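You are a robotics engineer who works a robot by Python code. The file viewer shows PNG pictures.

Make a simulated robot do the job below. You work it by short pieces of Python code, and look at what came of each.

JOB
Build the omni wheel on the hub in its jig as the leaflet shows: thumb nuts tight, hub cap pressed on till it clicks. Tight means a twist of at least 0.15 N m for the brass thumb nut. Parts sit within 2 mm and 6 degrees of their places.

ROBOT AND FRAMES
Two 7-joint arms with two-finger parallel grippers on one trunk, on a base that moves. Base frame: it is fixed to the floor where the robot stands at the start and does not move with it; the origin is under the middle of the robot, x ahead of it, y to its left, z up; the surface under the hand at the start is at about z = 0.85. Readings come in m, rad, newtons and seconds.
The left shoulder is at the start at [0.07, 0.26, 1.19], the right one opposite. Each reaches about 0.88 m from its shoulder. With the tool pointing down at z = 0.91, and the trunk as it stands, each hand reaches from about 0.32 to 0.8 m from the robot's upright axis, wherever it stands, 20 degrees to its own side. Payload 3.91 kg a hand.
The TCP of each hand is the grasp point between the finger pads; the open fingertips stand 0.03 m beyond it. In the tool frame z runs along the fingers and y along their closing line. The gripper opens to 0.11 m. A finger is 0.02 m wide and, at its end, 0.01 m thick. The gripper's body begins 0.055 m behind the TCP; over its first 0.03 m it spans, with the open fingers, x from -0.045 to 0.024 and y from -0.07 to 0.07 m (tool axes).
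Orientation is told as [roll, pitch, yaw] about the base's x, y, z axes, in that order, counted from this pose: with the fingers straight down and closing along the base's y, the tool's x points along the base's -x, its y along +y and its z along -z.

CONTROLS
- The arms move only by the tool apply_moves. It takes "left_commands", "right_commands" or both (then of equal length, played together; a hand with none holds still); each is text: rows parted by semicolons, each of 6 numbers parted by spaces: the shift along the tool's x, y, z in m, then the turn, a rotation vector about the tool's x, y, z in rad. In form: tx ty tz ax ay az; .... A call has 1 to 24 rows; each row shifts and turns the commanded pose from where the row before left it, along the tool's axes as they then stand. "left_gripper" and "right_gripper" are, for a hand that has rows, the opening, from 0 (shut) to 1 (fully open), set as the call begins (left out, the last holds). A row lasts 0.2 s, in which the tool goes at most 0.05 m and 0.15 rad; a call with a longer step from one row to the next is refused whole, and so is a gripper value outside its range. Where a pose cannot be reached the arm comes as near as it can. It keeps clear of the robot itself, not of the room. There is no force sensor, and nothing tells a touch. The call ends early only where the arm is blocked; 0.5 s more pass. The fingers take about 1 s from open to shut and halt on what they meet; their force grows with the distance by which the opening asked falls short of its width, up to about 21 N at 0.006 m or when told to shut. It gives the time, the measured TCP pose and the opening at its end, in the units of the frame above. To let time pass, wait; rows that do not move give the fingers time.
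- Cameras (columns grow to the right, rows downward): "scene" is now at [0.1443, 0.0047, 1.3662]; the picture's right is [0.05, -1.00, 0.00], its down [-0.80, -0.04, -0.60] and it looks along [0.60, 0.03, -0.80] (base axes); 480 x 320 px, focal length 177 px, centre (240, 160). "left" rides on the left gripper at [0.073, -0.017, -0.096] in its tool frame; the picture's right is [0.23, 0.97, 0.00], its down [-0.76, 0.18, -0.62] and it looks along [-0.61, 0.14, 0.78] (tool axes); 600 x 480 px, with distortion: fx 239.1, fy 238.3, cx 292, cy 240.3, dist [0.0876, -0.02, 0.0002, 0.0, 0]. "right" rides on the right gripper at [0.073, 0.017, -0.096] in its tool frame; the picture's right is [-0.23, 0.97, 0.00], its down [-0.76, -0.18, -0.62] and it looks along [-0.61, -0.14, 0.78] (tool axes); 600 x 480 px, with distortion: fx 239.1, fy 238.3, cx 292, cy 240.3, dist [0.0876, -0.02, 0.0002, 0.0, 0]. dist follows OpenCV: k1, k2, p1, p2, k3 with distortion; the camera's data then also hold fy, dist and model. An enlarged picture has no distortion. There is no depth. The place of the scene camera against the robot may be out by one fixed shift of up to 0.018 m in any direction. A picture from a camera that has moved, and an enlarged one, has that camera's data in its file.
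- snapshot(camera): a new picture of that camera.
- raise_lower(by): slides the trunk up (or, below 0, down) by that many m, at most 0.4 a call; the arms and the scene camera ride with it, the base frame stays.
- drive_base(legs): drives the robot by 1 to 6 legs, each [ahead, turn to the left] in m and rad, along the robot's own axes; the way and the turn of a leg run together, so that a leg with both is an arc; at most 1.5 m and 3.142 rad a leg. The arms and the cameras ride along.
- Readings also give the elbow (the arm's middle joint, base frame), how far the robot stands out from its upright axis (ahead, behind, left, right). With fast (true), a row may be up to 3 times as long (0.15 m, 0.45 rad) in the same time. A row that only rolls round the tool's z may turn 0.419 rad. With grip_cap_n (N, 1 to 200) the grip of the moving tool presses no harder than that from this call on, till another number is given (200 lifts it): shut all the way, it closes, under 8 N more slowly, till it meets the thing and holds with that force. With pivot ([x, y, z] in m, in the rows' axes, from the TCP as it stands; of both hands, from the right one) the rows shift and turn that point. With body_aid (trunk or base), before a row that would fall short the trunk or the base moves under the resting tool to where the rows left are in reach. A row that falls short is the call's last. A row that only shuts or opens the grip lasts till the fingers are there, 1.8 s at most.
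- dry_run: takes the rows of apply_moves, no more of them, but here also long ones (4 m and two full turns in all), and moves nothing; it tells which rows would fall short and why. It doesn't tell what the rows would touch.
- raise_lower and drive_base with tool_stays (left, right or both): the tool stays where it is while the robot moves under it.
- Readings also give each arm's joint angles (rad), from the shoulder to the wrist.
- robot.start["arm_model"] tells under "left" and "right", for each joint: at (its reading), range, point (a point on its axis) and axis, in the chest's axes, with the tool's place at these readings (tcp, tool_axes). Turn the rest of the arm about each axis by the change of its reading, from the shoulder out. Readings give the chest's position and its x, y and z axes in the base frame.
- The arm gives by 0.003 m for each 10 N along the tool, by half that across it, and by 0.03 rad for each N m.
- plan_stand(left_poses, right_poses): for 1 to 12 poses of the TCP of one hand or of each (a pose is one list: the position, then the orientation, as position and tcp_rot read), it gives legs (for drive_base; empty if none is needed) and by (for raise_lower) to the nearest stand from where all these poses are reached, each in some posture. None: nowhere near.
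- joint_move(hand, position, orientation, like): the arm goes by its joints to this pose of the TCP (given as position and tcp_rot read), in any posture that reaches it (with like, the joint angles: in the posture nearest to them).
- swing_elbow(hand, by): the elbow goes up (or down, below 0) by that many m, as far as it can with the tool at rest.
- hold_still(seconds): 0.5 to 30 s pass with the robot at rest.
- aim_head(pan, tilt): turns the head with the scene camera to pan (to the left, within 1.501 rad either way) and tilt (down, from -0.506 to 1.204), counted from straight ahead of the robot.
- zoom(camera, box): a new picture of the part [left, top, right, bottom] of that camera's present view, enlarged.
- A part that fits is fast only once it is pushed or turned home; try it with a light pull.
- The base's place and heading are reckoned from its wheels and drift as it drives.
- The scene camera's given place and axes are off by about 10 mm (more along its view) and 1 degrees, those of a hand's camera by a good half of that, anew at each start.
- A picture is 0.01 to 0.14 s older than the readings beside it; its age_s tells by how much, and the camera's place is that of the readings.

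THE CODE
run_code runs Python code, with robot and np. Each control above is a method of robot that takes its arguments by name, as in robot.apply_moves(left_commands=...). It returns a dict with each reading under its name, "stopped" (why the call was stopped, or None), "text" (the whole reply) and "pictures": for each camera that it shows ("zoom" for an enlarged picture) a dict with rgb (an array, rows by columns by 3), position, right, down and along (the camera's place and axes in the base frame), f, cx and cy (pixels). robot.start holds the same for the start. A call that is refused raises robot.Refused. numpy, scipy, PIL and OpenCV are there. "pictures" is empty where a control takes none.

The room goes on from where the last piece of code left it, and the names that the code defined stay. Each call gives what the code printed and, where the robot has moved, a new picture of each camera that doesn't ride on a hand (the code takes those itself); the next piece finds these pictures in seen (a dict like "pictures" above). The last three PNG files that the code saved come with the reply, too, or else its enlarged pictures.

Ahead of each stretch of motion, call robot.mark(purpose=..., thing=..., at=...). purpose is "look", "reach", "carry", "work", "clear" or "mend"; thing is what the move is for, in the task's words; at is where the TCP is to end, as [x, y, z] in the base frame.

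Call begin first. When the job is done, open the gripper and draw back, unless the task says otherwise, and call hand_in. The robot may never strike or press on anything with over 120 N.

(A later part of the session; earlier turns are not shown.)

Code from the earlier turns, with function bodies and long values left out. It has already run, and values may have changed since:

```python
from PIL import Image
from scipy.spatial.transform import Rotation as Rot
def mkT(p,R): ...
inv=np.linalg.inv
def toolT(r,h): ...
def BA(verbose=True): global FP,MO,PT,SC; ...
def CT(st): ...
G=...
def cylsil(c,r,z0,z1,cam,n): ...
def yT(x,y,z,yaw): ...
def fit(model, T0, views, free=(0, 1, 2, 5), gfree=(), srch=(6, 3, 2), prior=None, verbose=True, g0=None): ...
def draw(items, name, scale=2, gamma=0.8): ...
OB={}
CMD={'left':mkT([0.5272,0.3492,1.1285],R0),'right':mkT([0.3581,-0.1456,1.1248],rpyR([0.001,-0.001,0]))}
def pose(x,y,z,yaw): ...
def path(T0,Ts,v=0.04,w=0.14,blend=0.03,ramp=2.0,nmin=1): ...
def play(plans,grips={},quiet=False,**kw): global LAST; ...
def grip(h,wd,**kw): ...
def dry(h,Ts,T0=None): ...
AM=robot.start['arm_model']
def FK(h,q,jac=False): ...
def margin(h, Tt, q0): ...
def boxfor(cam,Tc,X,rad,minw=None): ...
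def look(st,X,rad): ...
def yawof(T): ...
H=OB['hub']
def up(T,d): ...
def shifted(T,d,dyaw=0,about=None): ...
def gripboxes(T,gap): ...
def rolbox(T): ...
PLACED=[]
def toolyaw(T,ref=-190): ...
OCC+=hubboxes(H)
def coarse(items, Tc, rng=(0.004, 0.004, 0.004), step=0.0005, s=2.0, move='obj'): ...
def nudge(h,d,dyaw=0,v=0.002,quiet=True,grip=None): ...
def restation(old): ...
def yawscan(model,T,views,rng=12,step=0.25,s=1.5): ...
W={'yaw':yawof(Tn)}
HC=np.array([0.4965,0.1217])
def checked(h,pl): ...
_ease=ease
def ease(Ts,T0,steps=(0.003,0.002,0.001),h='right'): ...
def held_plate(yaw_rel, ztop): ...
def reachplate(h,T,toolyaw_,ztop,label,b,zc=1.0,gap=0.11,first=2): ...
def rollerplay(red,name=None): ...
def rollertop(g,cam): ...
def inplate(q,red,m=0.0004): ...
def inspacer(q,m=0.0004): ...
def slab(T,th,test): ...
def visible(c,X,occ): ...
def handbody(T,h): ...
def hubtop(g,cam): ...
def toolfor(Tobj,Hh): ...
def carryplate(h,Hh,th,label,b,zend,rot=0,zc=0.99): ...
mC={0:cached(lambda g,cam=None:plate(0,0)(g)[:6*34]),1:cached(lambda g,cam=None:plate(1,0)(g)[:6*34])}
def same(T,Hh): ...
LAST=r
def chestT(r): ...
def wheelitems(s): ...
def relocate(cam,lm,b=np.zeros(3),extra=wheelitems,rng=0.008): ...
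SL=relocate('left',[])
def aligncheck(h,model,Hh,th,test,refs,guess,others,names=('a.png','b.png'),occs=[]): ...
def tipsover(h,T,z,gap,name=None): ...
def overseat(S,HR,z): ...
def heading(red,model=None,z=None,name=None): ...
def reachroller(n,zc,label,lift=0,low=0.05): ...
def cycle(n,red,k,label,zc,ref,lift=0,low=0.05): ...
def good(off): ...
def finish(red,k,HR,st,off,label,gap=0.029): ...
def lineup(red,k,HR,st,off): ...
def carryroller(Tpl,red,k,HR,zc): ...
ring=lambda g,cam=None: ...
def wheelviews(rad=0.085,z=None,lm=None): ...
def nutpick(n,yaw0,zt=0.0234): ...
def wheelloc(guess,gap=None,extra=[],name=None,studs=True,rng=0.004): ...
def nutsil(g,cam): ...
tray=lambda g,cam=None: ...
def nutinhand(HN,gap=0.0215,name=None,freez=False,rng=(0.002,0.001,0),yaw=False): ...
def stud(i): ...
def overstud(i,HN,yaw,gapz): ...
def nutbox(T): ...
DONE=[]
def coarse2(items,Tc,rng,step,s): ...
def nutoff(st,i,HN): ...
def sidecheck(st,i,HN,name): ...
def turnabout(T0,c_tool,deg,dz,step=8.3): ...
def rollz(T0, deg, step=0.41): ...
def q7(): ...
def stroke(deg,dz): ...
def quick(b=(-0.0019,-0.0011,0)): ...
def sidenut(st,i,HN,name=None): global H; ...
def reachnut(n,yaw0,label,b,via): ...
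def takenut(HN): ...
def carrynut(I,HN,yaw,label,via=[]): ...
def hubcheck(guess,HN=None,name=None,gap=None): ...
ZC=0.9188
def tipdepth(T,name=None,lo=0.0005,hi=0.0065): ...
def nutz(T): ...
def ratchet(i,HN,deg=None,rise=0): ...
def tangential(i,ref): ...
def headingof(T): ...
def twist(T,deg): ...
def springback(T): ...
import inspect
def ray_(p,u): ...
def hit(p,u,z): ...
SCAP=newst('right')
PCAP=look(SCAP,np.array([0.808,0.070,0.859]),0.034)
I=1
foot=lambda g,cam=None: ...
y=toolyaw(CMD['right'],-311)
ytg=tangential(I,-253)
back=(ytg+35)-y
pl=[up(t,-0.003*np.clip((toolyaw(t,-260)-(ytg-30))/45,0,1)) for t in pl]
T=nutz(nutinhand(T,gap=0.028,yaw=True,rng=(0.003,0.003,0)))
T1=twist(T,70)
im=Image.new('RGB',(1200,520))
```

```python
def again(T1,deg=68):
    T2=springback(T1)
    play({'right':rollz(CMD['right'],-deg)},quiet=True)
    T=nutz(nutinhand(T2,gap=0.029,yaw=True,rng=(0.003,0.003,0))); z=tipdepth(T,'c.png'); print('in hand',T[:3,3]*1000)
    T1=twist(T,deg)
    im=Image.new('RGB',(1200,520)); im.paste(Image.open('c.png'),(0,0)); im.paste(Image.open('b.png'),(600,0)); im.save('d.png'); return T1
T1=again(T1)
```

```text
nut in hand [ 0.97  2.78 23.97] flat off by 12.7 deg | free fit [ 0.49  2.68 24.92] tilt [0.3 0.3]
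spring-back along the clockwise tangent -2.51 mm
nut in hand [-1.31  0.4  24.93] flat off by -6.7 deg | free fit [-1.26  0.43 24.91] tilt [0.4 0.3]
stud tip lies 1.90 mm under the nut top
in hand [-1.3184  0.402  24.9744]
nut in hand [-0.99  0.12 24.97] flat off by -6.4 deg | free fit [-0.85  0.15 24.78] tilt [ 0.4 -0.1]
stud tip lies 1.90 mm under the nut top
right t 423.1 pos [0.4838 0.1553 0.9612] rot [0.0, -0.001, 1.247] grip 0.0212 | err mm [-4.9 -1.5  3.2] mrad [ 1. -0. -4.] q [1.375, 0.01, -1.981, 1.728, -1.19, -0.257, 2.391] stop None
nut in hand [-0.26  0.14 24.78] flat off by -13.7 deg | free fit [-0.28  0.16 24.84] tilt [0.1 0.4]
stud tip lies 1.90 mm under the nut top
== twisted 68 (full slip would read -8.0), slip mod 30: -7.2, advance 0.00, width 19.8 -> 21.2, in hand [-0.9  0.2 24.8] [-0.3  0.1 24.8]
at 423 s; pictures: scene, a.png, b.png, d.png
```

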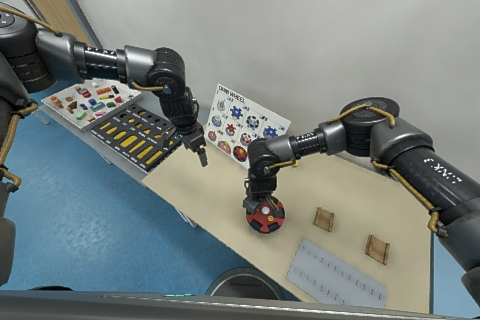

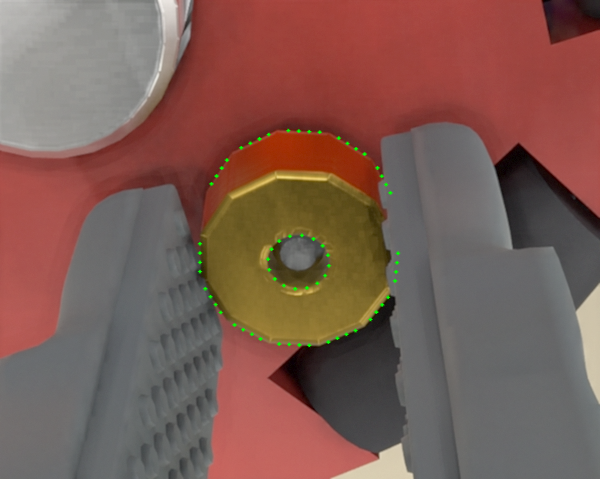

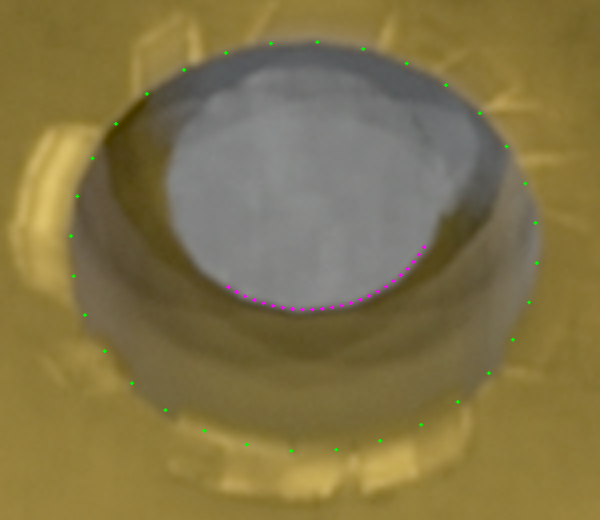

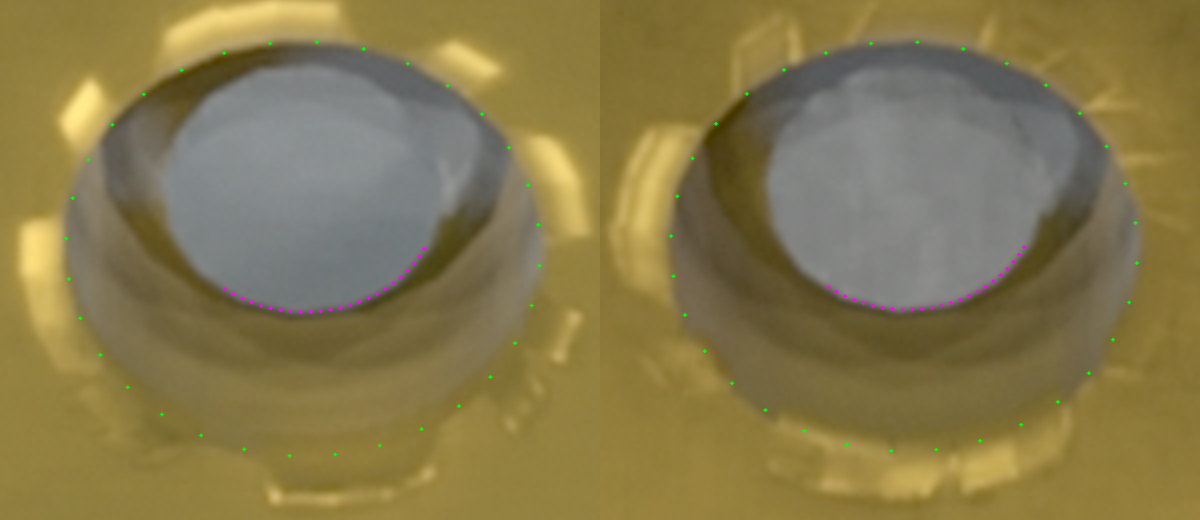

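```python
DONE.append(1)
I=2; ytg=tangential(I,-313); ya=ytg+35; print(ytg,ya)
bias=np.array([-0.0028,-0.001,0.0005])
Tt=pose(*stud(I)[:2,3],0.9316+0.0019+0.0228,ya)
robot.mark(purpose='reach',thing='brass thumb nut (first one)',at=list(Tt[:3,3]))
Tt=shifted(Tt,-bias)
grip('right',0.031,quiet=True)
pl=checked('right',path(CMD['right'],[up(CMD['right'],0.02),up(Tt,0.024),up(Tt,0.013)],v=0.02,blend=0.01))
play({'right':pl})
Tg=inv(shifted(CMD['right'],bias))@yT(*stud(I)[:2,3],0.9335,np.radians(W['yaw']+13))
T=nutz(nutinhand(Tg,gap=0.031,yaw=True,rng=(0.005,0.005,0),name='a.png')); z=tipdepth(T,'b.png'); print(T[:3,3]*1000)
```

```text
-313.3 -278.3
right t 425.9 pos [0.4695 0.0958 0.9703] rot [-0.002, -0.005, 1.417] grip 0.0308 | err mm [-5.1 -0.7  1.5] mrad [ 5. -3. -9.] q [1.388, 0.126, -2.004, 1.977, -1.213, -0.351, 2.34] stop None
nut in hand [-0.6 -0.7 35.8] flat off by 5.9 deg | free fit [-0.33 -0.65 35.15] tilt [-0.1  0.1]
stud tip lies 1.90 mm under the nut top
[-0.3338 -0.6504 35.1732]
at 426 s; pictures: scene, a.png, b.png
```

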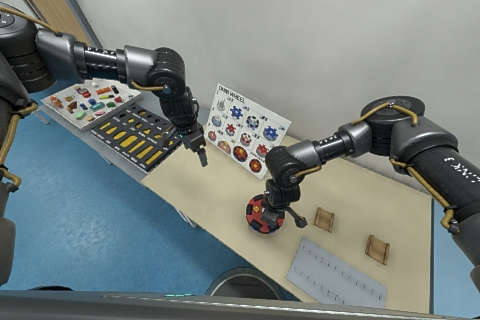

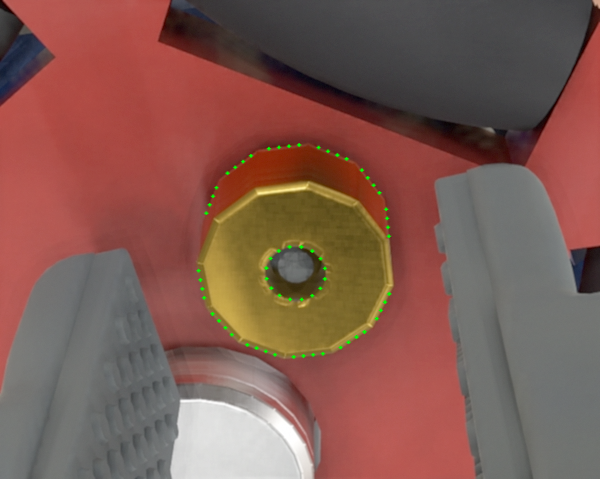

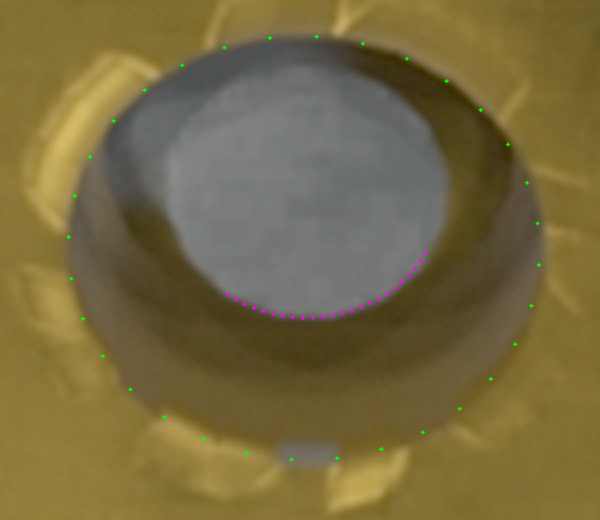

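```python
nudge('right',CMD['right'][:3,:3]@[-0.0002,-0.0004,0.0122],v=0.005)
T[2,3]-=0.0122; T[:2,3]=0
T=nutz(nutinhand(T,gap=0.031,yaw=True,rng=(0.003,0.003,0))); z=tipdepth(T,'c.png'); print(T[:3,3]*1000,q7())
robot.mark(purpose='work',thing='brass thumb nut (tighten)',at=list(CMD['right'][:3,3]))
deg=np.degrees(2.95-q7()); print(dry('right',rollz(CMD['right'],deg,0.25)))
T1=twist(T,deg)
im=Image.new('RGB',(1200,520)); im.paste(Image.open('c.png'),(0,0)); im.paste(Image.open('b.png'),(600,0)); im.save('d.png')
```

```text
nut in hand [-0.34  1.51 22.97] flat off by 5.7 deg | free fit [-0.14  1.55 22.59] tilt [-0.  -0.1]
stud tip lies 1.90 mm under the nut top
[-0.1316  1.5598 22.5808] 2.306
every row is in reach
nut in hand [-0.19  0.65 22.58] flat off by 4.8 deg | free fit [-0.13  0.61 22.45] tilt [-0.2 -0.9]
stud tip lies 1.80 mm under the nut top
right t 429.3 pos [0.47   0.0954 0.9573] rot [0.009, 0.0, 0.782] grip 0.0211 | err mm [-5.  -1.2  0.7] mrad [6. 6. 0.] q [1.34, 0.143, -1.97, 1.941, -1.236, -0.363, 2.927] stop None
nut in hand [ 0.82  0.27 22.27] flat off by 6.5 deg | free fit [ 0.42  0.15 23.04] tilt [0.3 0.3]
stud tip lies 1.90 mm under the nut top
== twisted 37 (full slip would read -6.9), slip mod 30: 3.5, advance -0.10, width 19.7 -> 21.1, in hand [-0.   0.8 22.3] [ 0.4  0.1 23.1]
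at 429 s; pictures: scene, a.png, b.png, d.png
```

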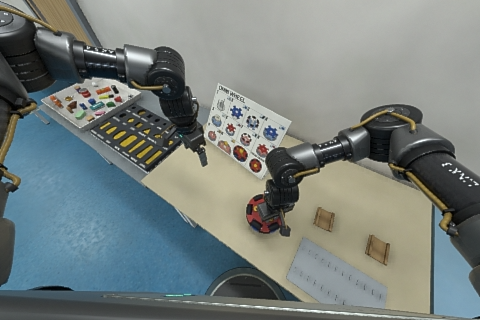

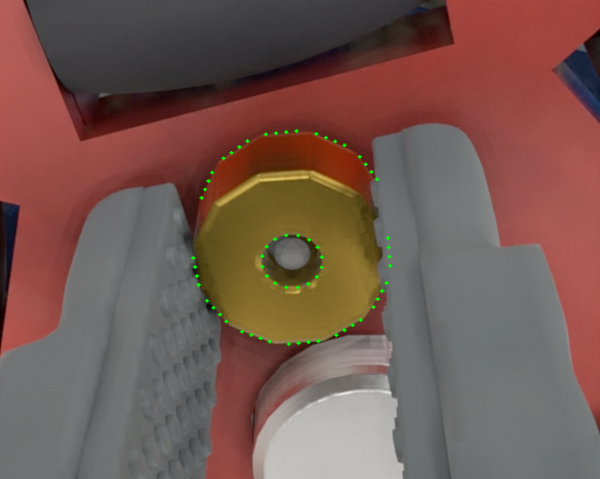

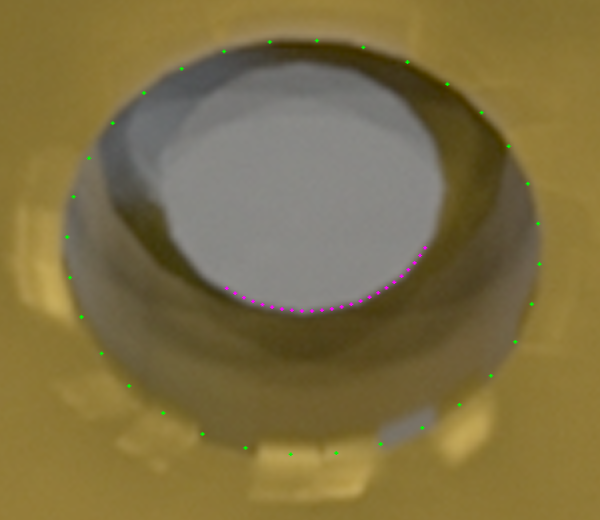

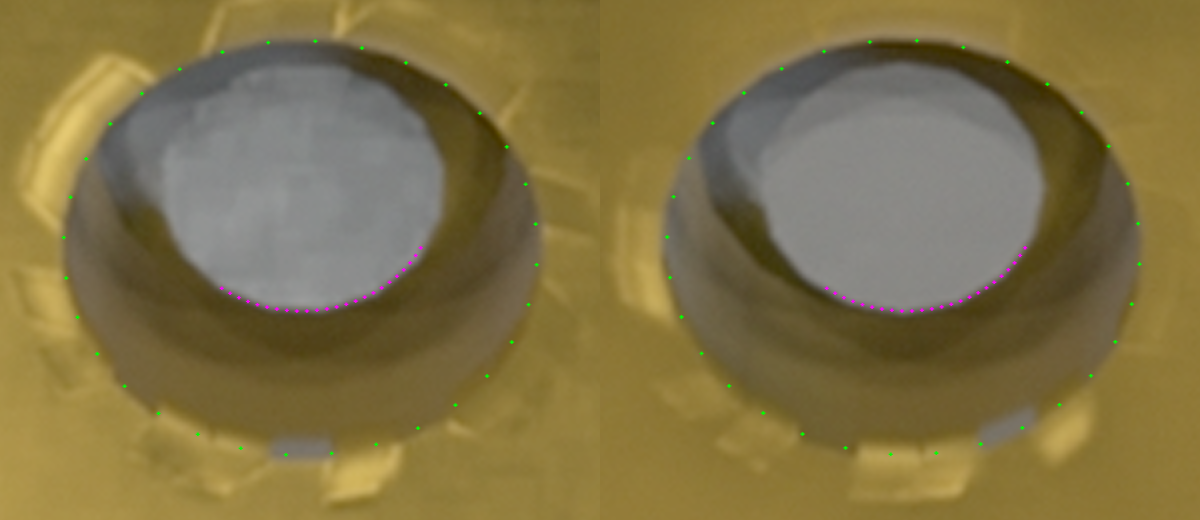

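```python
G.update(capR=0.0185,capH=0.016,capF=0.002,capB=0.0008)
def capm(g,cam):
    # origin: centre of the cap's bottom; outline of a cylinder with rounded rims
    R,Hc=g['capR'],g['capH']; a=np.arctan2(cam[1],cam[0]); D=np.linalg.norm(cam[:2]); b=np.arccos(min(R/D,1)); L=[cylsil(np.zeros(2),R,0.002,Hc-0.003,cam,6)]
    for (a0,a1,f,zc,sg) in ((a+b+0.05,a-b+2*np.pi-0.05,g['capF'],Hc-g['capF'],1),(a-b+0.05,a+b-0.05,g['capB'],g['capB'],-1)):
        t=a0+(a1-a0)*(np.arange(30)+.5)/30; er=np.stack([np.cos(t),np.sin(t),0*t],1); c=er*(R-f)+[0,0,zc]; v=cam-c
        vr=(v*er).sum(1); vz=v[:,2]; nn=np.hypot(vr,vz)
        L.append(np.hstack([c+f*(er*(vz/nn)[:,None]+np.array([0,0,1.])*(-vr/nn)[:,None]),np.stack([-np.sin(t),np.cos(t),0*t],1)]))
    return np.vstack(L)
OCC[:]=[]
Tc0=yT(0.808,0.070,0.8495,0); Tc0=shifted(Tc0,coarse([(PCAP,capm,Tc0)],CT(SCAP),(0.01,0.01,0),0.0005,3))
Tcap,gg=fit(capm,Tc0,[(PCAP,CT(SCAP))],free=(0,1),gfree=('capR','capH'),srch=(25,15,8,4,3))
Tcap,gg=fit(capm,Tcap,[(PCAP,CT(SCAP))],free=(0,1),gfree=('capR','capH','capF','capB'),srch=(4,3),g0=gg)
draw([(PCAP,CT(SCAP),[(capm,Tcap,gg)])],'a.png',2,0.8)
p=robot.zoom(camera='scene',box=[215,125,270,180])['pictures']['zoom']; Image.fromarray(p['rgb']).resize((960,int(960*p['rgb'].shape[0]/p['rgb'].shape[1])),Image.BICUBIC).save('b.png')
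p=robot.zoom(camera='left',box=[230,220,370,300])['pictures']['zoom']; Image.fromarray(p['rgb'][::-1,::-1].copy()).resize((1200,int(1200*p['rgb'].shape[0]/p['rgb'].shape[1])),Image.BICUBIC).save('c.png')
```

```text
fit pos [0.8101 0.0702 0.8495] rpy deg [0. 0. 0.] n 72 inl 48 med 0.27 {'capR': 18.76, 'capH': 19.32}
 fit pos [0.8106 0.0703 0.8495] rpy deg [0. 0. 0.] n 72 inl 64 med 0.14 {'capR': 18.79, 'capH': 20.37, 'capF': 4.94, 'capB': -0.02}
at 429 s; pictures: a.png, b.png, c.png
```

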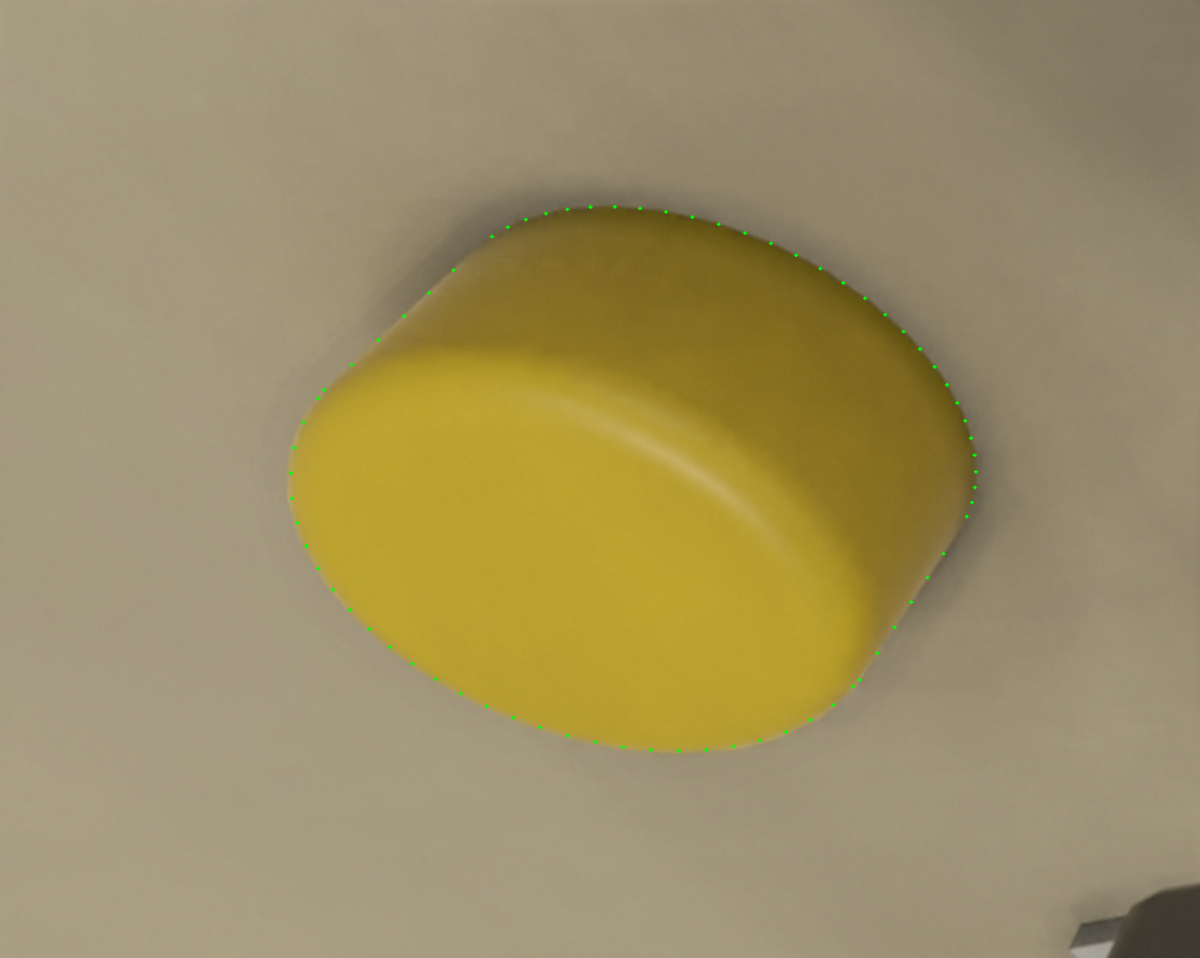

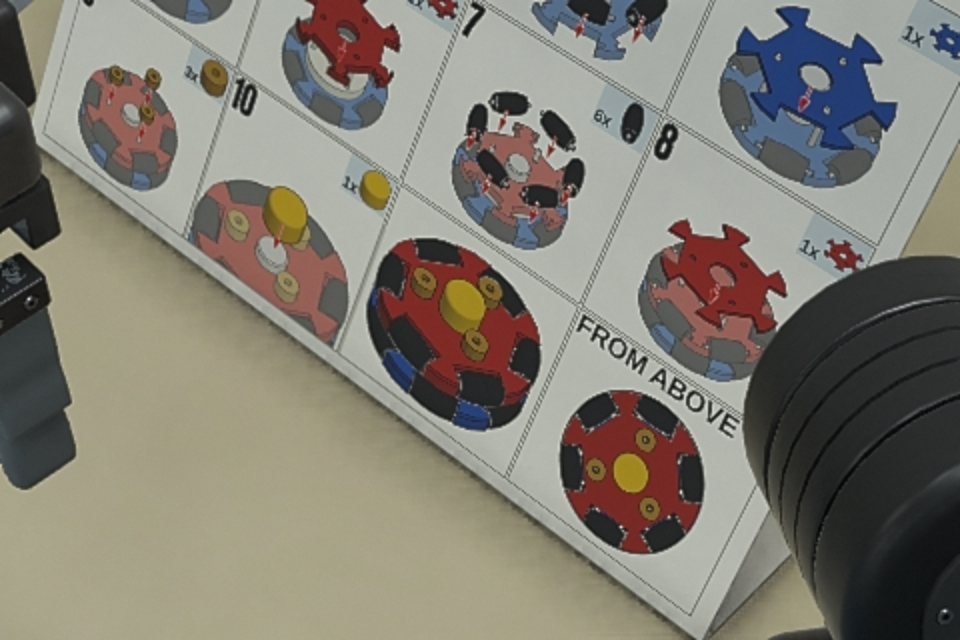

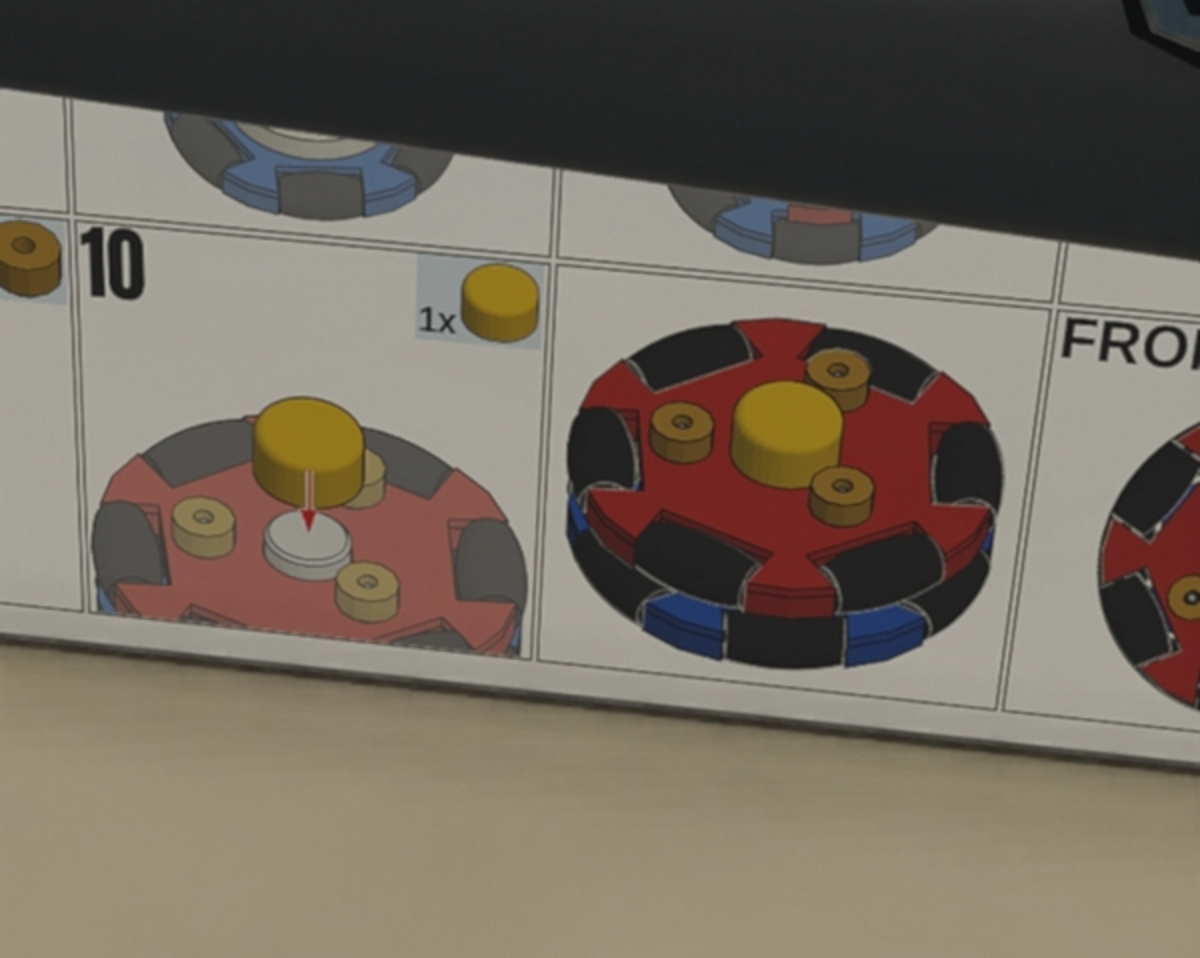

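```python
G.update({k:float(gg[k]) for k in('capR','capH','capF')}); G['capB']=0.0; OB['cap']=Tcap
am=robot.start['arm_model']['right']; print(am)
for y in (-290,-270,-253):
    Tt=pose(0.8106+0.002,0.0703+0.002,0.8495+0.005+0.0314,y)
    print(y,dry('right',[up(CMD['right'],0.04),up(Tt,0.05),Tt]))
print({k:LAST[k] for k in LAST if 'chest' in k or 'elbow' in k})
p=robot.zoom(camera='scene',box=[250,130,330,240])['pictures']['zoom']; Image.fromarray(p['rgb']).resize((p['rgb'].shape[1]*2,p['rgb'].shape[0]*2),Image.BICUBIC).save('a.png'); PW=p; print(p['f'])
```

```text
{'at': [2.28586, 0.43686, -1.66243, 2.33647, -1.2439, 0.60703, -2.73964], 'range': [[-1.15192, 2.96706], [-0.40143, 2.56563], [-2.56563, 2.56563], [0.03491, 2.51327], [-1.46608, 1.46608], [-2.00713, 2.00713], [-3.00197, 3.00197]], 'point': [[0.0698, -0.1879, 0.0001], [0.0698, -0.2602, 0.0001], [0.1475, -0.3083, 0.0675], [0.3404, -0.3924, 0.2313], [0.3171, -0.1634, 0.1882], [0.3578, -0.146, 0.1246], [0.3579, -0.1459, 0.0696]], 'axis': [[0.0, -1.0, -0.0001], [0.6557, 0.0001, -0.755], [0.6841, -0.4232, 0.5941], [-0.6237, 0.0829, 0.7772], [0.7552, 0.3202, 0.5719], [-0.3911, 0.9204, 0.0012], [0.0013, 0.0018, -1.0]], 'slides': [False, False, False, False, False, False, False], 'tcp': [0.3581, -0.1457, -0.0654], 'tool_axes': [[-1.0, 0.0002, -0.0013], [0.0002, 1.0, 0.0018], [0.0013, 0.0018, -1.0]], 'ax': [array([ 0.    , -1.    , -0.0001]), array([ 0.6557,  0.0001, -0.755 ]), array([ 0.6841, -0.4232,  0.5941]), array([-0.6237,  0.0829,  0.7772]), array([0.7552, 0.3202, 0.5719]), array([-0.3911,  0.9204,  0.0012]), array([ 0.0013,  0.0018, -1.    ])], 'pt': array([[ 0.0698, -0.1879,  0.0001],
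       [ 0.0698, -0.2602,  0.0001],
       [ 0.1475, -0.3083,  0.0675],
       [ 0.3404, -0.3924,  0.2313],
       [ 0.3171, -0.1634,  0.1882],
       [ 0.3578, -0.146 ,  0.1246],
       [ 0.3579, -0.1459,  0.0696]]), 'rg': array([[-1.1519,  2.9671],
       [-0.4014,  2.5656],
       [-2.5656,  2.5656],
       [ 0.0349,  2.5133],
       [-1.4661,  1.4661],
       [-2.0071,  2.0071],
       [-3.002 ,  3.002 ]]), 'T': array([[-1.    ,  0.0002,  0.0013,  0.3581],
       [ 0.0002,  1.    ,  0.0018, -0.1457],
       [-0.0013,  0.0018, -1.    , -0.0654],
       [ 0.    ,  0.    ,  0.    ,  1.    ]])}
-290 right hand would fall short: row 3 (row 3: joint 3 at its end (1 is at the shoulder); short by 0.035 m and 0.0 rad; another posture of the arm reaches the last pose; with body_aid the robot looks for a place from which the rows are in reach)
-270 right hand would fall short: row 3 (row 3: joint 3 at its end (1 is at the shoulder); short by 0.034 m and 0.0 rad; another posture of the arm reaches the last pose; with body_aid the robot looks for a place from which the rows are in reach)
-253 right hand would fall short: row 3 (row 3: joint 3 at its end (1 is at the shoulder); short by 0.033 m and 0.0 rad; another posture of the arm reaches the last pose; with body_aid the robot looks for a place from which the rows are in reach)
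{'left_elbow': [0.3553, 0.557, 1.4678], 'right_elbow': [0.6121, -0.0739, 1.3003], 'chest position': [0.1039, 0.0388, 1.3979], 'chest axes': [[0.9367, 0.35, -0.0002], [-0.35, 0.9367, -0.0005], [0.0, 0.0005, 1.0]]}
515.6
at 429 s; pictures: scene, a.png
```

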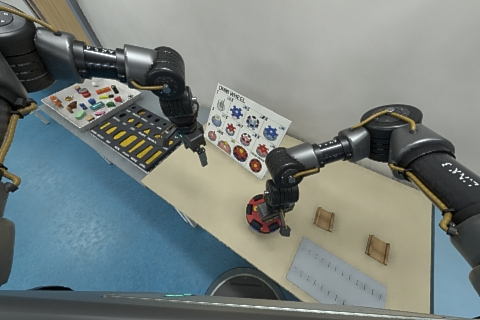

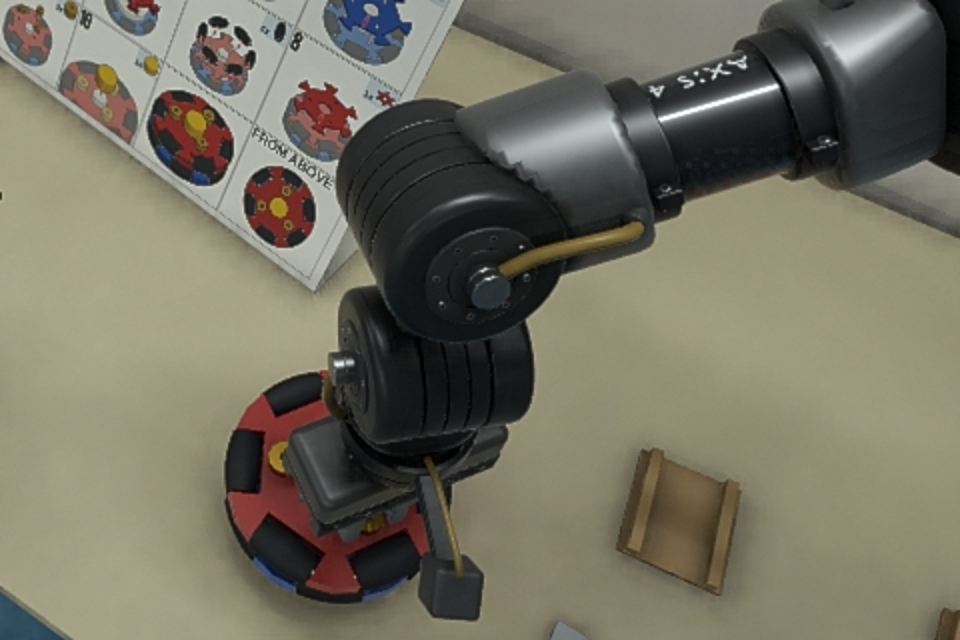

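```python
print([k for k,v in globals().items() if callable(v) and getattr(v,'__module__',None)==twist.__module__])
def prow(T):
    R0=np.diag([-1.,1,-1]); return list(T[:3,3])+list(Rot.from_matrix(T[:3,:3]@R0.T).as_euler('xyz'))
print(robot.plan_stand(right_poses=[prow(pose(0.813,0.072,0.886,-290)),prow(pose(0.4965,0.1217,0.955,-253))])['text'])
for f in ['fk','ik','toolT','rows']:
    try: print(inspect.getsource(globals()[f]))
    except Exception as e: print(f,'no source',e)
print(LAST['text'])
```

```text
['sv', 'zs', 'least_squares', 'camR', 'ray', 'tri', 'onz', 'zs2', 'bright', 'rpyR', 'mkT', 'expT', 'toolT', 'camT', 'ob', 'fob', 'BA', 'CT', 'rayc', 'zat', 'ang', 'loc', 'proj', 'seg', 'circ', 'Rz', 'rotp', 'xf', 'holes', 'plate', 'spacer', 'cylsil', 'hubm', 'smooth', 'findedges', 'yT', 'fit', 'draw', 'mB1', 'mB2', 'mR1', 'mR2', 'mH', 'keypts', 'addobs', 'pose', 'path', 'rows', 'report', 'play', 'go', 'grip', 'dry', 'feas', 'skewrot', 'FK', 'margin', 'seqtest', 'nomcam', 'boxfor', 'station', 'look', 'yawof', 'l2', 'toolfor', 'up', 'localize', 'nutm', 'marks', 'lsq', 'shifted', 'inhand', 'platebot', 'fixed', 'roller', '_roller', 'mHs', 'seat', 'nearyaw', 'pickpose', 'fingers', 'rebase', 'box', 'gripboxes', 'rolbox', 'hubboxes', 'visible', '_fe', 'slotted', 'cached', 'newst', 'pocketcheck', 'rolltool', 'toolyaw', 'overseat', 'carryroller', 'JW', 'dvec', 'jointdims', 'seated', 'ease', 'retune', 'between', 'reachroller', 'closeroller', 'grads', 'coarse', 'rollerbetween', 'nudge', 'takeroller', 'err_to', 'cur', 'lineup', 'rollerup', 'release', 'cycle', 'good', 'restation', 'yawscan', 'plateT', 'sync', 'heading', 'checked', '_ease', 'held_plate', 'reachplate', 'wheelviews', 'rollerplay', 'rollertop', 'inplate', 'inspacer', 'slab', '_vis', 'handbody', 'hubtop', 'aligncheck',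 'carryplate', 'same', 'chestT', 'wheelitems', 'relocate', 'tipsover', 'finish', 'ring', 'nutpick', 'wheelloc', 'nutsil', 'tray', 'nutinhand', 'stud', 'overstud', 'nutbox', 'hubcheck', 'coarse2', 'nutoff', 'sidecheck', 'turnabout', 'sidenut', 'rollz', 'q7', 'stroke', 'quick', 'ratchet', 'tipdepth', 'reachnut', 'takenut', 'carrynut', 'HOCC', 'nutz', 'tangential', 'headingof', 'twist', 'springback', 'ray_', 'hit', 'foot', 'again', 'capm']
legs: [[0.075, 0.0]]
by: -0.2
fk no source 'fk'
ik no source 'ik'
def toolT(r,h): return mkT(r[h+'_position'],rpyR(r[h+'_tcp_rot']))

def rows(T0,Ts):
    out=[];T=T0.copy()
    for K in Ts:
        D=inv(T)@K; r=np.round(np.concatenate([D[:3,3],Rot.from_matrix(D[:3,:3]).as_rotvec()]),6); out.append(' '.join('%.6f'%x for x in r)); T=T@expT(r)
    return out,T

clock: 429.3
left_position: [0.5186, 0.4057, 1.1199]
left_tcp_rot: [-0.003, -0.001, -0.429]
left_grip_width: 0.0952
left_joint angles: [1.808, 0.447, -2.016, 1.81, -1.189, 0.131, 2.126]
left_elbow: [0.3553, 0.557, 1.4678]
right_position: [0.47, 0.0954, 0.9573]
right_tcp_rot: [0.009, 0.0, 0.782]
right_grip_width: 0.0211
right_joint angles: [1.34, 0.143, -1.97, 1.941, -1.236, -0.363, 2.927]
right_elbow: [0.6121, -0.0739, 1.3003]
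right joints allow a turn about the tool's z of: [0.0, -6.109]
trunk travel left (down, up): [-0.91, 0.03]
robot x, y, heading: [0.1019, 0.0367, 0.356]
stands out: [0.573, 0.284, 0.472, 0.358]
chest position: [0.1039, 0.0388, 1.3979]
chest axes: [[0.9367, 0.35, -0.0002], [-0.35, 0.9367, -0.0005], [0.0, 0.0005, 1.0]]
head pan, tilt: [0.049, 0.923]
at 429 s; pictures: scene
```

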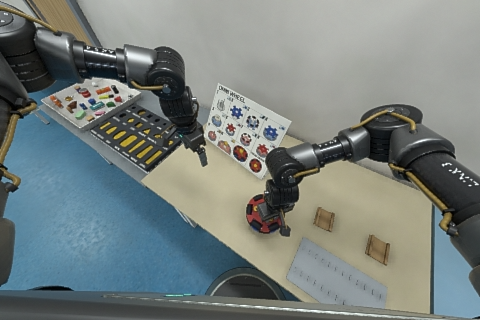

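```python
q0=np.array(LAST['right_joint angles']); Cn=mkT(LAST['chest position'],np.array(LAST['chest axes']).T)
print((Cn@FK('right',q0))[:3,3],LAST['right_position'])
a0=np.array([0.6561,0.1904,0.8515]); e_=np.array([np.cos(np.radians(-19.0)),np.sin(np.radians(-19.0)),0]); n_=np.array([-e_[1],e_[0],0]); u_=e_*np.cos(np.radians(61))+np.array([0,0,np.sin(np.radians(61))])
LEAF=np.array([a0+u_*s+n_*t for s in np.linspace(0,0.297,60) for t in np.linspace(0,0.2,30)]); print('top corner',a0+u_*0.297)
def cyld(c,ax,R,hl,Pn):
    d=Pn-c; a=d@ax; r=np.linalg.norm(d-a[:,None]*ax,axis=1); return np.hypot(np.maximum(np.abs(a)-hl,0),np.maximum(r-R,0)).min()
def clear(C,q):
    T,J,pt=FK('right',q,True); pt=[(C@[*p_,1])[:3] for p_ in pt]; ax=[C[:3,:3]@J[3:,i] for i in range(7)]; T=C@T
    Y=(inv(T)@np.c_[LEAF,np.ones(len(LEAF))].T).T[:,:3]; body=np.linalg.norm(np.maximum(np.maximum([-0.046,-0.072,-0.13]-Y,Y-[0.03,0.072,-0.05]),0),axis=1).min()
    return dict(j6=cyld(pt[5],ax[5],0.041,0.058,LEAF),j5=cyld(pt[4],ax[4],0.047,0.062,LEAF),j7=cyld(pt[6],ax[6],0.04,0.03,LEAF),body=body),pt
def ik(C,Tt,q):
    q=q.copy(); Tl=inv(C)@Tt; rg=AM['right']['rg']
    for k in range(200):
        T,J,_=FK('right',q,True); e=np.r_[Tl[:3,3]-T[:3,3],Rot.from_matrix(Tl[:3,:3]@T[:3,:3].T).as_rotvec()]
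        dq=J.T@np.linalg.solve(J@J.T+1e-5*np.eye(6),e); dq*=min(1,0.05/max(np.abs(dq).max(),1e-9)); q=np.clip(q+dq,rg[:,0],rg[:,1])
    return q,np.abs(e).max()
def leaned(T,deg,about): 
    Tn=T@mkT([0,0,0],Rot.from_euler('y',deg,degrees=True).as_matrix()); return Tn
Tp=pose(0.8106,0.0703,0.886,-290)
for dz in(0,-0.04,-0.06,-0.08,-0.1,-0.13):
    C=Cn.copy(); C[2,3]+=dz; out=[]
    m1,q1=margin('right',inv(C)@Tp,q0); m2,q2=margin('right',inv(C)@pose(0.4965,0.1217,0.955,-253),q0)
    qq,er=ik(C,Tp,q0); cl,pt=clear(C,qq)
    print(dz,'margins %.2f %.2f'%(m1,m2),qq.round(2),'%.4f'%er,{k:round(v*1000) for k,v in cl.items()},pt[4].round(3),pt[5].round(3))
for lean in(-8,-15):
  for dz in(0,-0.04,-0.08):
    C=Cn.copy(); C[2,3]+=dz; Tl=leaned(Tp,lean,0); qq,er=ik(C,Tl,q0); cl,pt=clear(C,qq); print(lean,dz,Tl[:3,2].round(2),qq.round(2),'%.4f'%er,{k:round(v*1000) for k,v in cl.items()})
```

```text
[0.47   0.0961 0.9568] [0.47, 0.0954, 0.9573]
top corner [0.7922 0.1435 1.1113]
0 margins -0.35 0.43 [ 1.22 -0.08 -2.57  0.25 -0.46  0.9   1.89] 0.2903 {'j6': 0, 'j5': 29, 'j7': 18, 'body': 0} [0.75  0.088 1.143] [0.804 0.094 1.088]
-0.04 margins 0.00 0.43 [ 1.3  -0.06 -2.55  0.32 -0.82  0.73  1.53] 0.0000 {'j6': 15, 'j5': 18, 'j7': 54, 'body': 26} [0.763 0.09  1.134] [0.811 0.07  1.076]
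-0.06 margins 0.16 0.44 [ 1.36 -0.02 -2.42  0.42 -0.92  0.62  1.45] 0.0000 {'j6': 19, 'j5': 14, 'j7': 54, 'body': 26} [0.77  0.091 1.139] [0.811 0.07  1.076]
-0.08 margins 0.32 0.44 [ 1.41  0.02 -2.33  0.52 -0.98  0.54  1.43] 0.0000 {'j6': 20, 'j5': 13, 'j7': 54, 'body': 26} [0.775 0.089 1.142] [0.811 0.07  1.076]
-0.1 margins 0.37 0.45 [ 1.46  0.06 -2.28  0.61 -1.02  0.49  1.44] 0.0000 {'j6': 20, 'j5': 14, 'j7': 54, 'body': 26} [0.778 0.087 1.144] [0.811 0.07  1.076]
-0.13 margins 0.37 0.45 [ 1.53  0.1  -2.23  0.7  -1.07  0.46  1.44] 0.0000 {'j6': 20, 'j5': 15, 'j7': 54, 'body': 26} [0.78  0.086 1.146] [0.811 0.07  1.076]
-8 0 [ 0.05  0.13 -0.99] [ 1.24  0.04 -2.33  0.39 -0.73  0.53  1.46] 0.0000 {'j6': 33, 'j5': 46, 'j7': 69, 'body': 39}
-8 -0.04 [ 0.05  0.13 -0.99] [ 1.35  0.14 -2.2   0.65 -0.82  0.38  1.45] 0.0000 {'j6': 33, 'j5': 48, 'j7': 69, 'body': 39}
-8 -0.08 [ 0.05  0.13 -0.99] [ 1.44  0.2  -2.15  0.81 -0.88  0.32  1.48] 0.0000 {'j6': 33, 'j5': 50, 'j7': 69, 'body': 39}
-15 0 [ 0.09  0.24 -0.97] [ 1.27  0.19 -2.17  0.66 -0.64  0.33  1.45] 0.0000 {'j6': 55, 'j5': 75, 'j7': 86, 'body': 53}
-15 -0.04 [ 0.09  0.24 -0.97] [ 1.36  0.27 -2.11  0.84 -0.71  0.26  1.47] 0.0000 {'j6': 55, 'j5': 78, 'j7': 86, 'body': 53}
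-15 -0.08 [ 0.09  0.24 -0.97] [ 1.43  0.32 -2.07  0.96 -0.77  0.22  1.49] 0.0000 {'j6': 55, 'j5': 80, 'j7': 86, 'body': 53}
at 429 s; pictures: none, as the robot has not moved
```

```python
LEAN=-12
def capgrip(Tc,yaw,s0=0.0048,z0=0.0058):
    T=pose(0,0,0,yaw); ex=T[:3,0].copy(); T=leaned(T,LEAN,0); T[:3,3]=Tc[:3,3]+ex*s0+[0,0,z0]-T[:3,2]*0.0314; return T
TG=capgrip(OB['cap'],-290); print(TG[:3,3]); HCAP=inv(TG)@OB['cap']; print(HCAP.round(4))
b=np.array([-0.0015,-0.003,0.0004]); Tt=shifted(TG,-b)
via=leaned(pose(0.68,0.05,0.985,-295),-9,0)
pl=_ease([up(CMD['right'],0.03),via,up(Tt,0.055),Tt],CMD['right'],(0.003,0.002,0.001))
q=q0.copy()
for k,T in enumerate(pl):
    q,er=ik(Cn,T,q); cl,_=clear(Cn,q); print(k,T[:3,3].round(3),q.round(2),'%.4f'%er,{k:round(v*1000) for k,v in cl.items()})
checked('right',pl); PLCAP=pl
for y in(-313.3,-193.3):
    Tp=capgrip(yT(*HC,0.920,0),y); q2,er=ik(Cn,Tp,q if y<-300 else np.r_[q0[:6],0.8]); print(y,q2.round(2),er)
    print(dry('right',[up(CMD['right'],0.03),via,up(Tt,0.055),Tt,up(Tt,0.055),via,up(Tp,0.04),Tp]))
```

```text
[0.8067 0.0597 0.886 ]
[[-0.3345 -0.9192 -0.2079 -0.0035]
 [-0.9397  0.342   0.      0.    ]
 [ 0.0711  0.1954 -0.9781  0.0381]
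 [ 0.      0.      0.      1.    ]]
0 [0.475 0.097 0.966] [ 1.36  0.14 -1.96  1.95 -1.25 -0.35  2.94] 0.0000 {'j6': 254, 'j5': 243, 'j7': 236, 'body': 189}
1 [0.484 0.095 0.986] [ 1.41  0.16 -1.94  1.99 -1.27 -0.31  2.94] 0.0000 {'j6': 255, 'j5': 247, 'j7': 238, 'body': 189}
2 [0.521 0.086 0.986] [ 1.42  0.24 -1.94  1.94 -1.22 -0.31  2.74] 0.0000 {'j6': 238, 'j5': 224, 'j7': 210, 'body': 162}
3 [0.559 0.078 0.986] [ 1.44  0.32 -1.95  1.88 -1.16 -0.3   2.54] 0.0000 {'j6': 215, 'j5': 200, 'j7': 184, 'body': 137}
4 [0.597 0.069 0.986] [ 1.45  0.38 -1.95  1.81 -1.11 -0.27  2.33] 0.0000 {'j6': 184, 'j5': 176, 'j7': 159, 'body': 118}
5 [0.634 0.06  0.985] [ 1.46  0.43 -1.96  1.73 -1.05 -0.23  2.14] 0.0000 {'j6': 150, 'j5': 158, 'j7': 136, 'body': 103}
6 [0.672 0.053 0.984] [ 1.47  0.46 -1.97  1.63 -0.99 -0.17  1.95] 0.0000 {'j6': 120, 'j5': 152, 'j7': 117, 'body': 91}
7 [0.709 0.053 0.975] [ 1.46  0.45 -1.99  1.48 -0.93 -0.1   1.79] 0.0000 {'j6': 91, 'j5': 146, 'j7': 95, 'body': 76}
8 [0.745 0.056 0.962] [ 1.44  0.41 -2.01  1.29 -0.88 -0.    1.66] 0.0000 {'j6': 69, 'j5': 138, 'j7': 78, 'body': 59}
9 [0.782 0.06  0.95 ] [ 1.41  0.34 -2.04  1.06 -0.84  0.12  1.53] 0.0000 {'j6': 55, 'j5': 118, 'j7': 72, 'body': 45}
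10 [0.806 0.062 0.929] [ 1.36  0.26 -2.08  0.83 -0.79  0.24  1.44] 0.0000 {'j6': 48, 'j5': 89, 'j7': 75, 'body': 46}
11 [0.808 0.063 0.901] [ 1.3   0.21 -2.11  0.69 -0.75  0.29  1.4 ] 0.0000 {'j6': 50, 'j5': 73, 'j7': 81, 'body': 51}
12 [0.808 0.063 0.892] [ 1.27  0.19 -2.13  0.64 -0.74  0.32  1.4 ] 0.0000 {'j6': 51, 'j5': 69, 'j7': 84, 'body': 53}
13 [0.808 0.063 0.889] [ 1.27  0.18 -2.13  0.62 -0.73  0.33  1.39] 0.0000 {'j6': 52, 'j5': 68, 'j7': 84, 'body': 54}
14 [0.808 0.063 0.887] [ 1.26  0.17 -2.14  0.61 -0.73  0.33  1.39] 0.0000 {'j6': 52, 'j5': 68, 'j7': 85, 'body': 54}
15 [0.808 0.063 0.886] [ 1.26  0.17 -2.14  0.6  -0.73  0.33  1.39] 0.0000 {'j6': 53, 'j5': 67, 'j7': 85, 'body': 54}
-313.3 [ 1.29  0.18 -1.93  1.98 -1.25 -0.62  2.88] 2.381256989503064e-16
every row is in reach
-193.3 [ 1.34  0.22 -1.9   1.72 -1.12 -0.1   0.48] 2.448242619012063e-16
every row is in reach
at 429 s; pictures: scene
```

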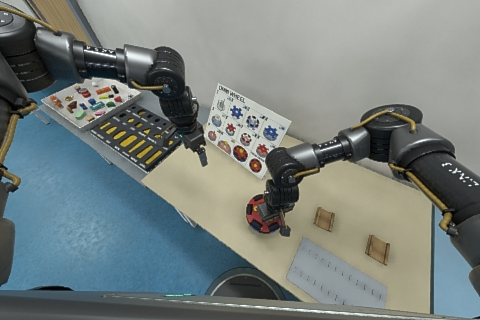

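```python
robot.mark(purpose='clear',thing='brass thumb nut',at=list(up(CMD['right'],0.03)[:3,3]))
grip('right',0.031,quiet=True)
robot.mark(purpose='reach',thing='hub cap',at=list(TG[:3,3]))
r=play({'right':PLCAP},{'right':0.054})
def capinhand(T,gap,name=None,rng=(0.004,0.004,0.002),free=(0,1,2),verbose=True):
    # works in a level frame that rides with the commanded tool
    Tt=CMD['right'].copy(); Tt[:3,:3]=toolT(LAST,'right')[:3,:3]; Tc=Tt@MO['right']; Tw=Tt@T
    p=robot.zoom(camera='right',box=boxfor('right',Tc,Tw[:3,3]+[0,0,0.009],0.036))['pictures']['zoom']; OCC[:]=gripboxes(Tt,gap)+CAPOCC(Tt)
    Tw=shifted(Tw,coarse([(p,capm,Tw)],Tc,rng,0.0005,2.5)); Tw,_=fit(capm,Tw,[(p,Tc)],free=free,srch=(8,5,3,2),verbose=False)
    T6,_=fit(capm,Tw,[(p,Tc)],free=(0,1,2,3,4),srch=(4,3,2),verbose=False); OCC[:]=[]
    for nm,X in(('cap',Tw),('free',T6)):
        tip=(Tt@[0,0,0.0314,1])[:3]-X[:3,3]; ex=Tt[:3,0]*[1,1,0]; ex/=np.linalg.norm(ex)
        if verbose: print(nm,'tip centre from cap bottom: along %.2f across %.2f up %.2f mm; tilt'%(tip@ex*1000,tip@Tt[:3,1]*1000,tip[2]*1000),np.degrees([X[:3,2]@ex,X[:3,2]@Tt[:3,1]]).round(1))
    if name: draw([(p,Tc,[(capm,Tw,None)])],name,2,0.8)
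    return inv(Tt)@Tw
CAPOCC=lambda Tt:[]
HCAP=capinhand(HCAP,0.054,'a.png')
```

```text
right t 433.5 pos [0.8037 0.0596 0.8859] rot [-0.002, -0.208, 1.216] grip 0.0543 | err mm [-4.5 -3.1  0.3] mrad [-2. -1. -6.] q [1.26, 0.195, -2.126, 0.656, -0.723, 0.297, 1.405] stop None
cap tip centre from cap bottom: along 6.37 across 0.48 up 5.35 mm; tilt [-0.1 -0. ]
free tip centre from cap bottom: along 6.43 across 0.50 up 5.39 mm; tilt [0.1 0.2]
at 434 s; pictures: scene, a.png
```

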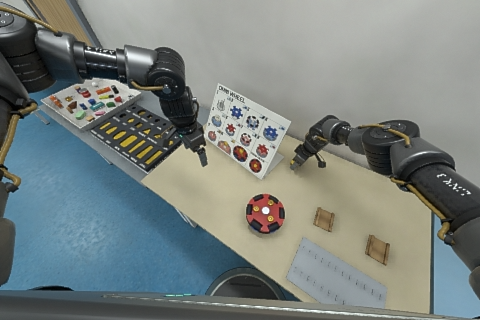

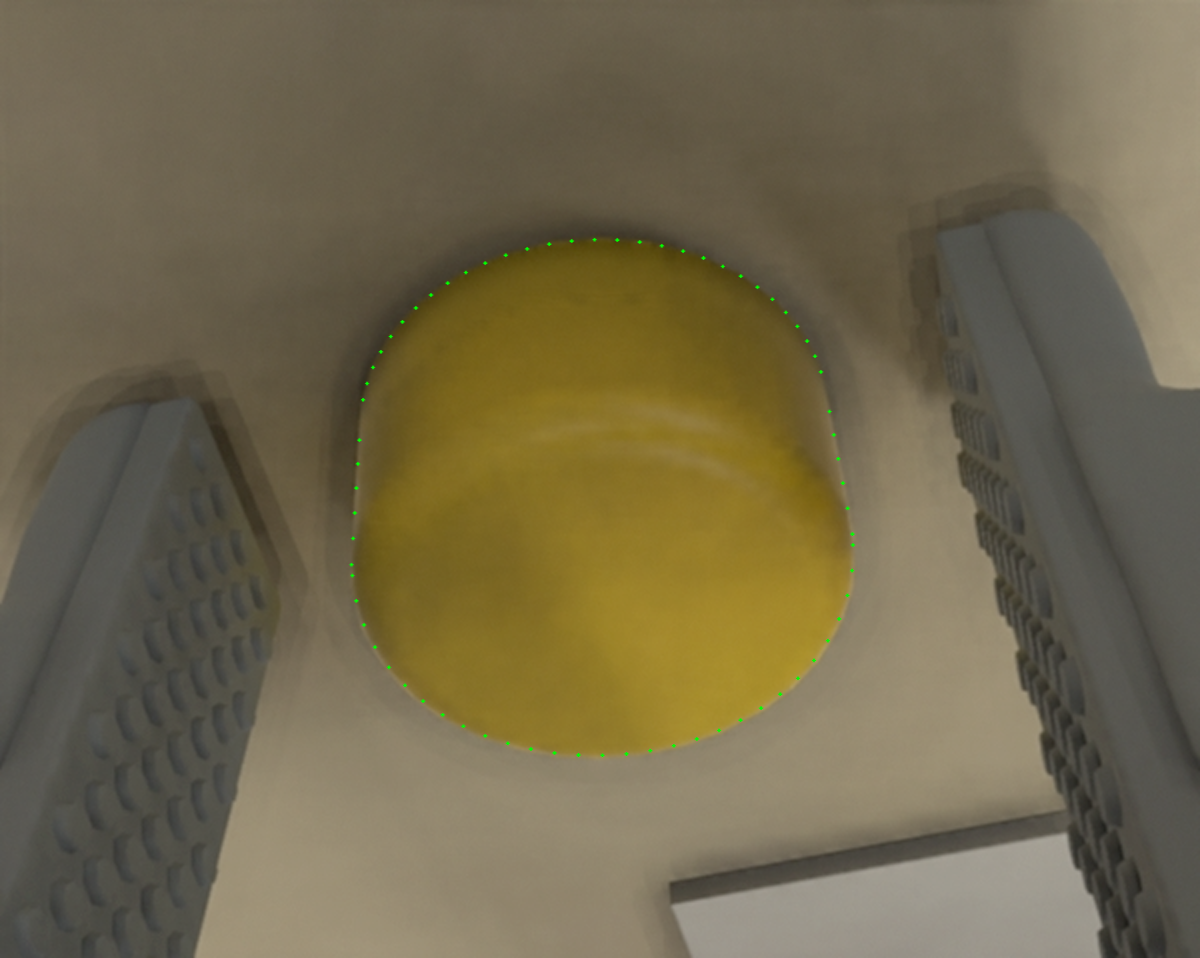

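```python
Tt=CMD['right'].copy(); Tt[:3,:3]=toolT(LAST,'right')[:3,:3]; Tc=Tt@MO['right']; Tw=Tt@HCAP
p=robot.zoom(camera='right',box=boxfor('right',Tc,Tw[:3,3]+[0,0,0.009],0.036))['pictures']['zoom']
def onpad(u,v,y):
    M=MO['right']; d=M[:3,:3]@[(u/2-p['cx'])/p['f'],(v/2-p['cy'])/p['f'],1]; o=M[:3,3]; return ((o+d*(y-o[1])/d[1])*1000).round(1)
for uv in((190,398),(280,605),(245,760),(197,955),(100,640),(0,900)): print(uv,onpad(*uv,-0.02715))
def hubside(name=None):
    s=restation(SL); Tc=yT(*HC,ZC,np.radians(W['yaw'])); q=look(s,Tc[:3,3]+[0,0,0.005],0.085); q3=look(s,H[:3,3],0.055)
    OCC[:]=sum([rolbox(t) for t in PLACED],[])+sum([nutbox(up(stud(j),0.004)) for j in DONE],[])
    Tq=shifted(Tc,coarse([(q,mC[1],Tc)],CT(s),(0.003,0.003,0),0.0005,2)); Tq=yawscan(mC[1],Tq,[(q,CT(s))],10); Tq,_=fit(mC[1],Tq,[(q,CT(s))],free=(0,1,5),srch=(4,3,2))
    OCC[:]=[]; Th,_=fit(hubtop,up(Tq,0.9316-ZC),[(q3,CT(s))],free=(0,1,5),srch=(4,3,2),prior=[0.001]*5+[0.01])
    if name: draw([(q3,CT(s),[(hubtop,Th,None)])],name,2,0.6)
    for j in DONE:
        T=up(Th@inv(H)@stud(j),0.0015); q2=look(s,T[:3,3],0.03); T=yawscan(nutsil,T,[(q2,CT(s))],15,1,1.5); T,_=fit(nutsil,T,[(q2,CT(s))],free=(0,2,5),srch=(4,3,2),verbose=False); print(j,'top %.2f heading %.1f'%((T[2,3]-Th[2,3])*1000,(yawof(T)-yawof(Th))%30))
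    return s,Tq,Th
s,Tq,Th=hubside('a.png')
```

```text
(190, 398) [  9.2 -27.2  26. ]
(280, 605) [ -9.7 -27.2  26.5]
(245, 760) [-10.2 -27.2   8.1]
(197, 955) [-10.2 -27.1 -11.1]
(100, 640) [  9.2 -27.2  -3.6]
(0, 900) [  9.5 -27.2 -26.1]
 fit pos [0.4966 0.1212 0.9188] rpy deg [  0.     0.   -13.38] n 125 inl 115 med 0.30 {}
 fit pos [0.497  0.1216 0.9316] rpy deg [  0.     0.   -13.07] n 78 inl 53 med 0.43 {}
2 top 1.54 heading 2.5
0 top 1.53 heading 15.8
1 top 1.31 heading 25.8
at 434 s; pictures: a.png
```

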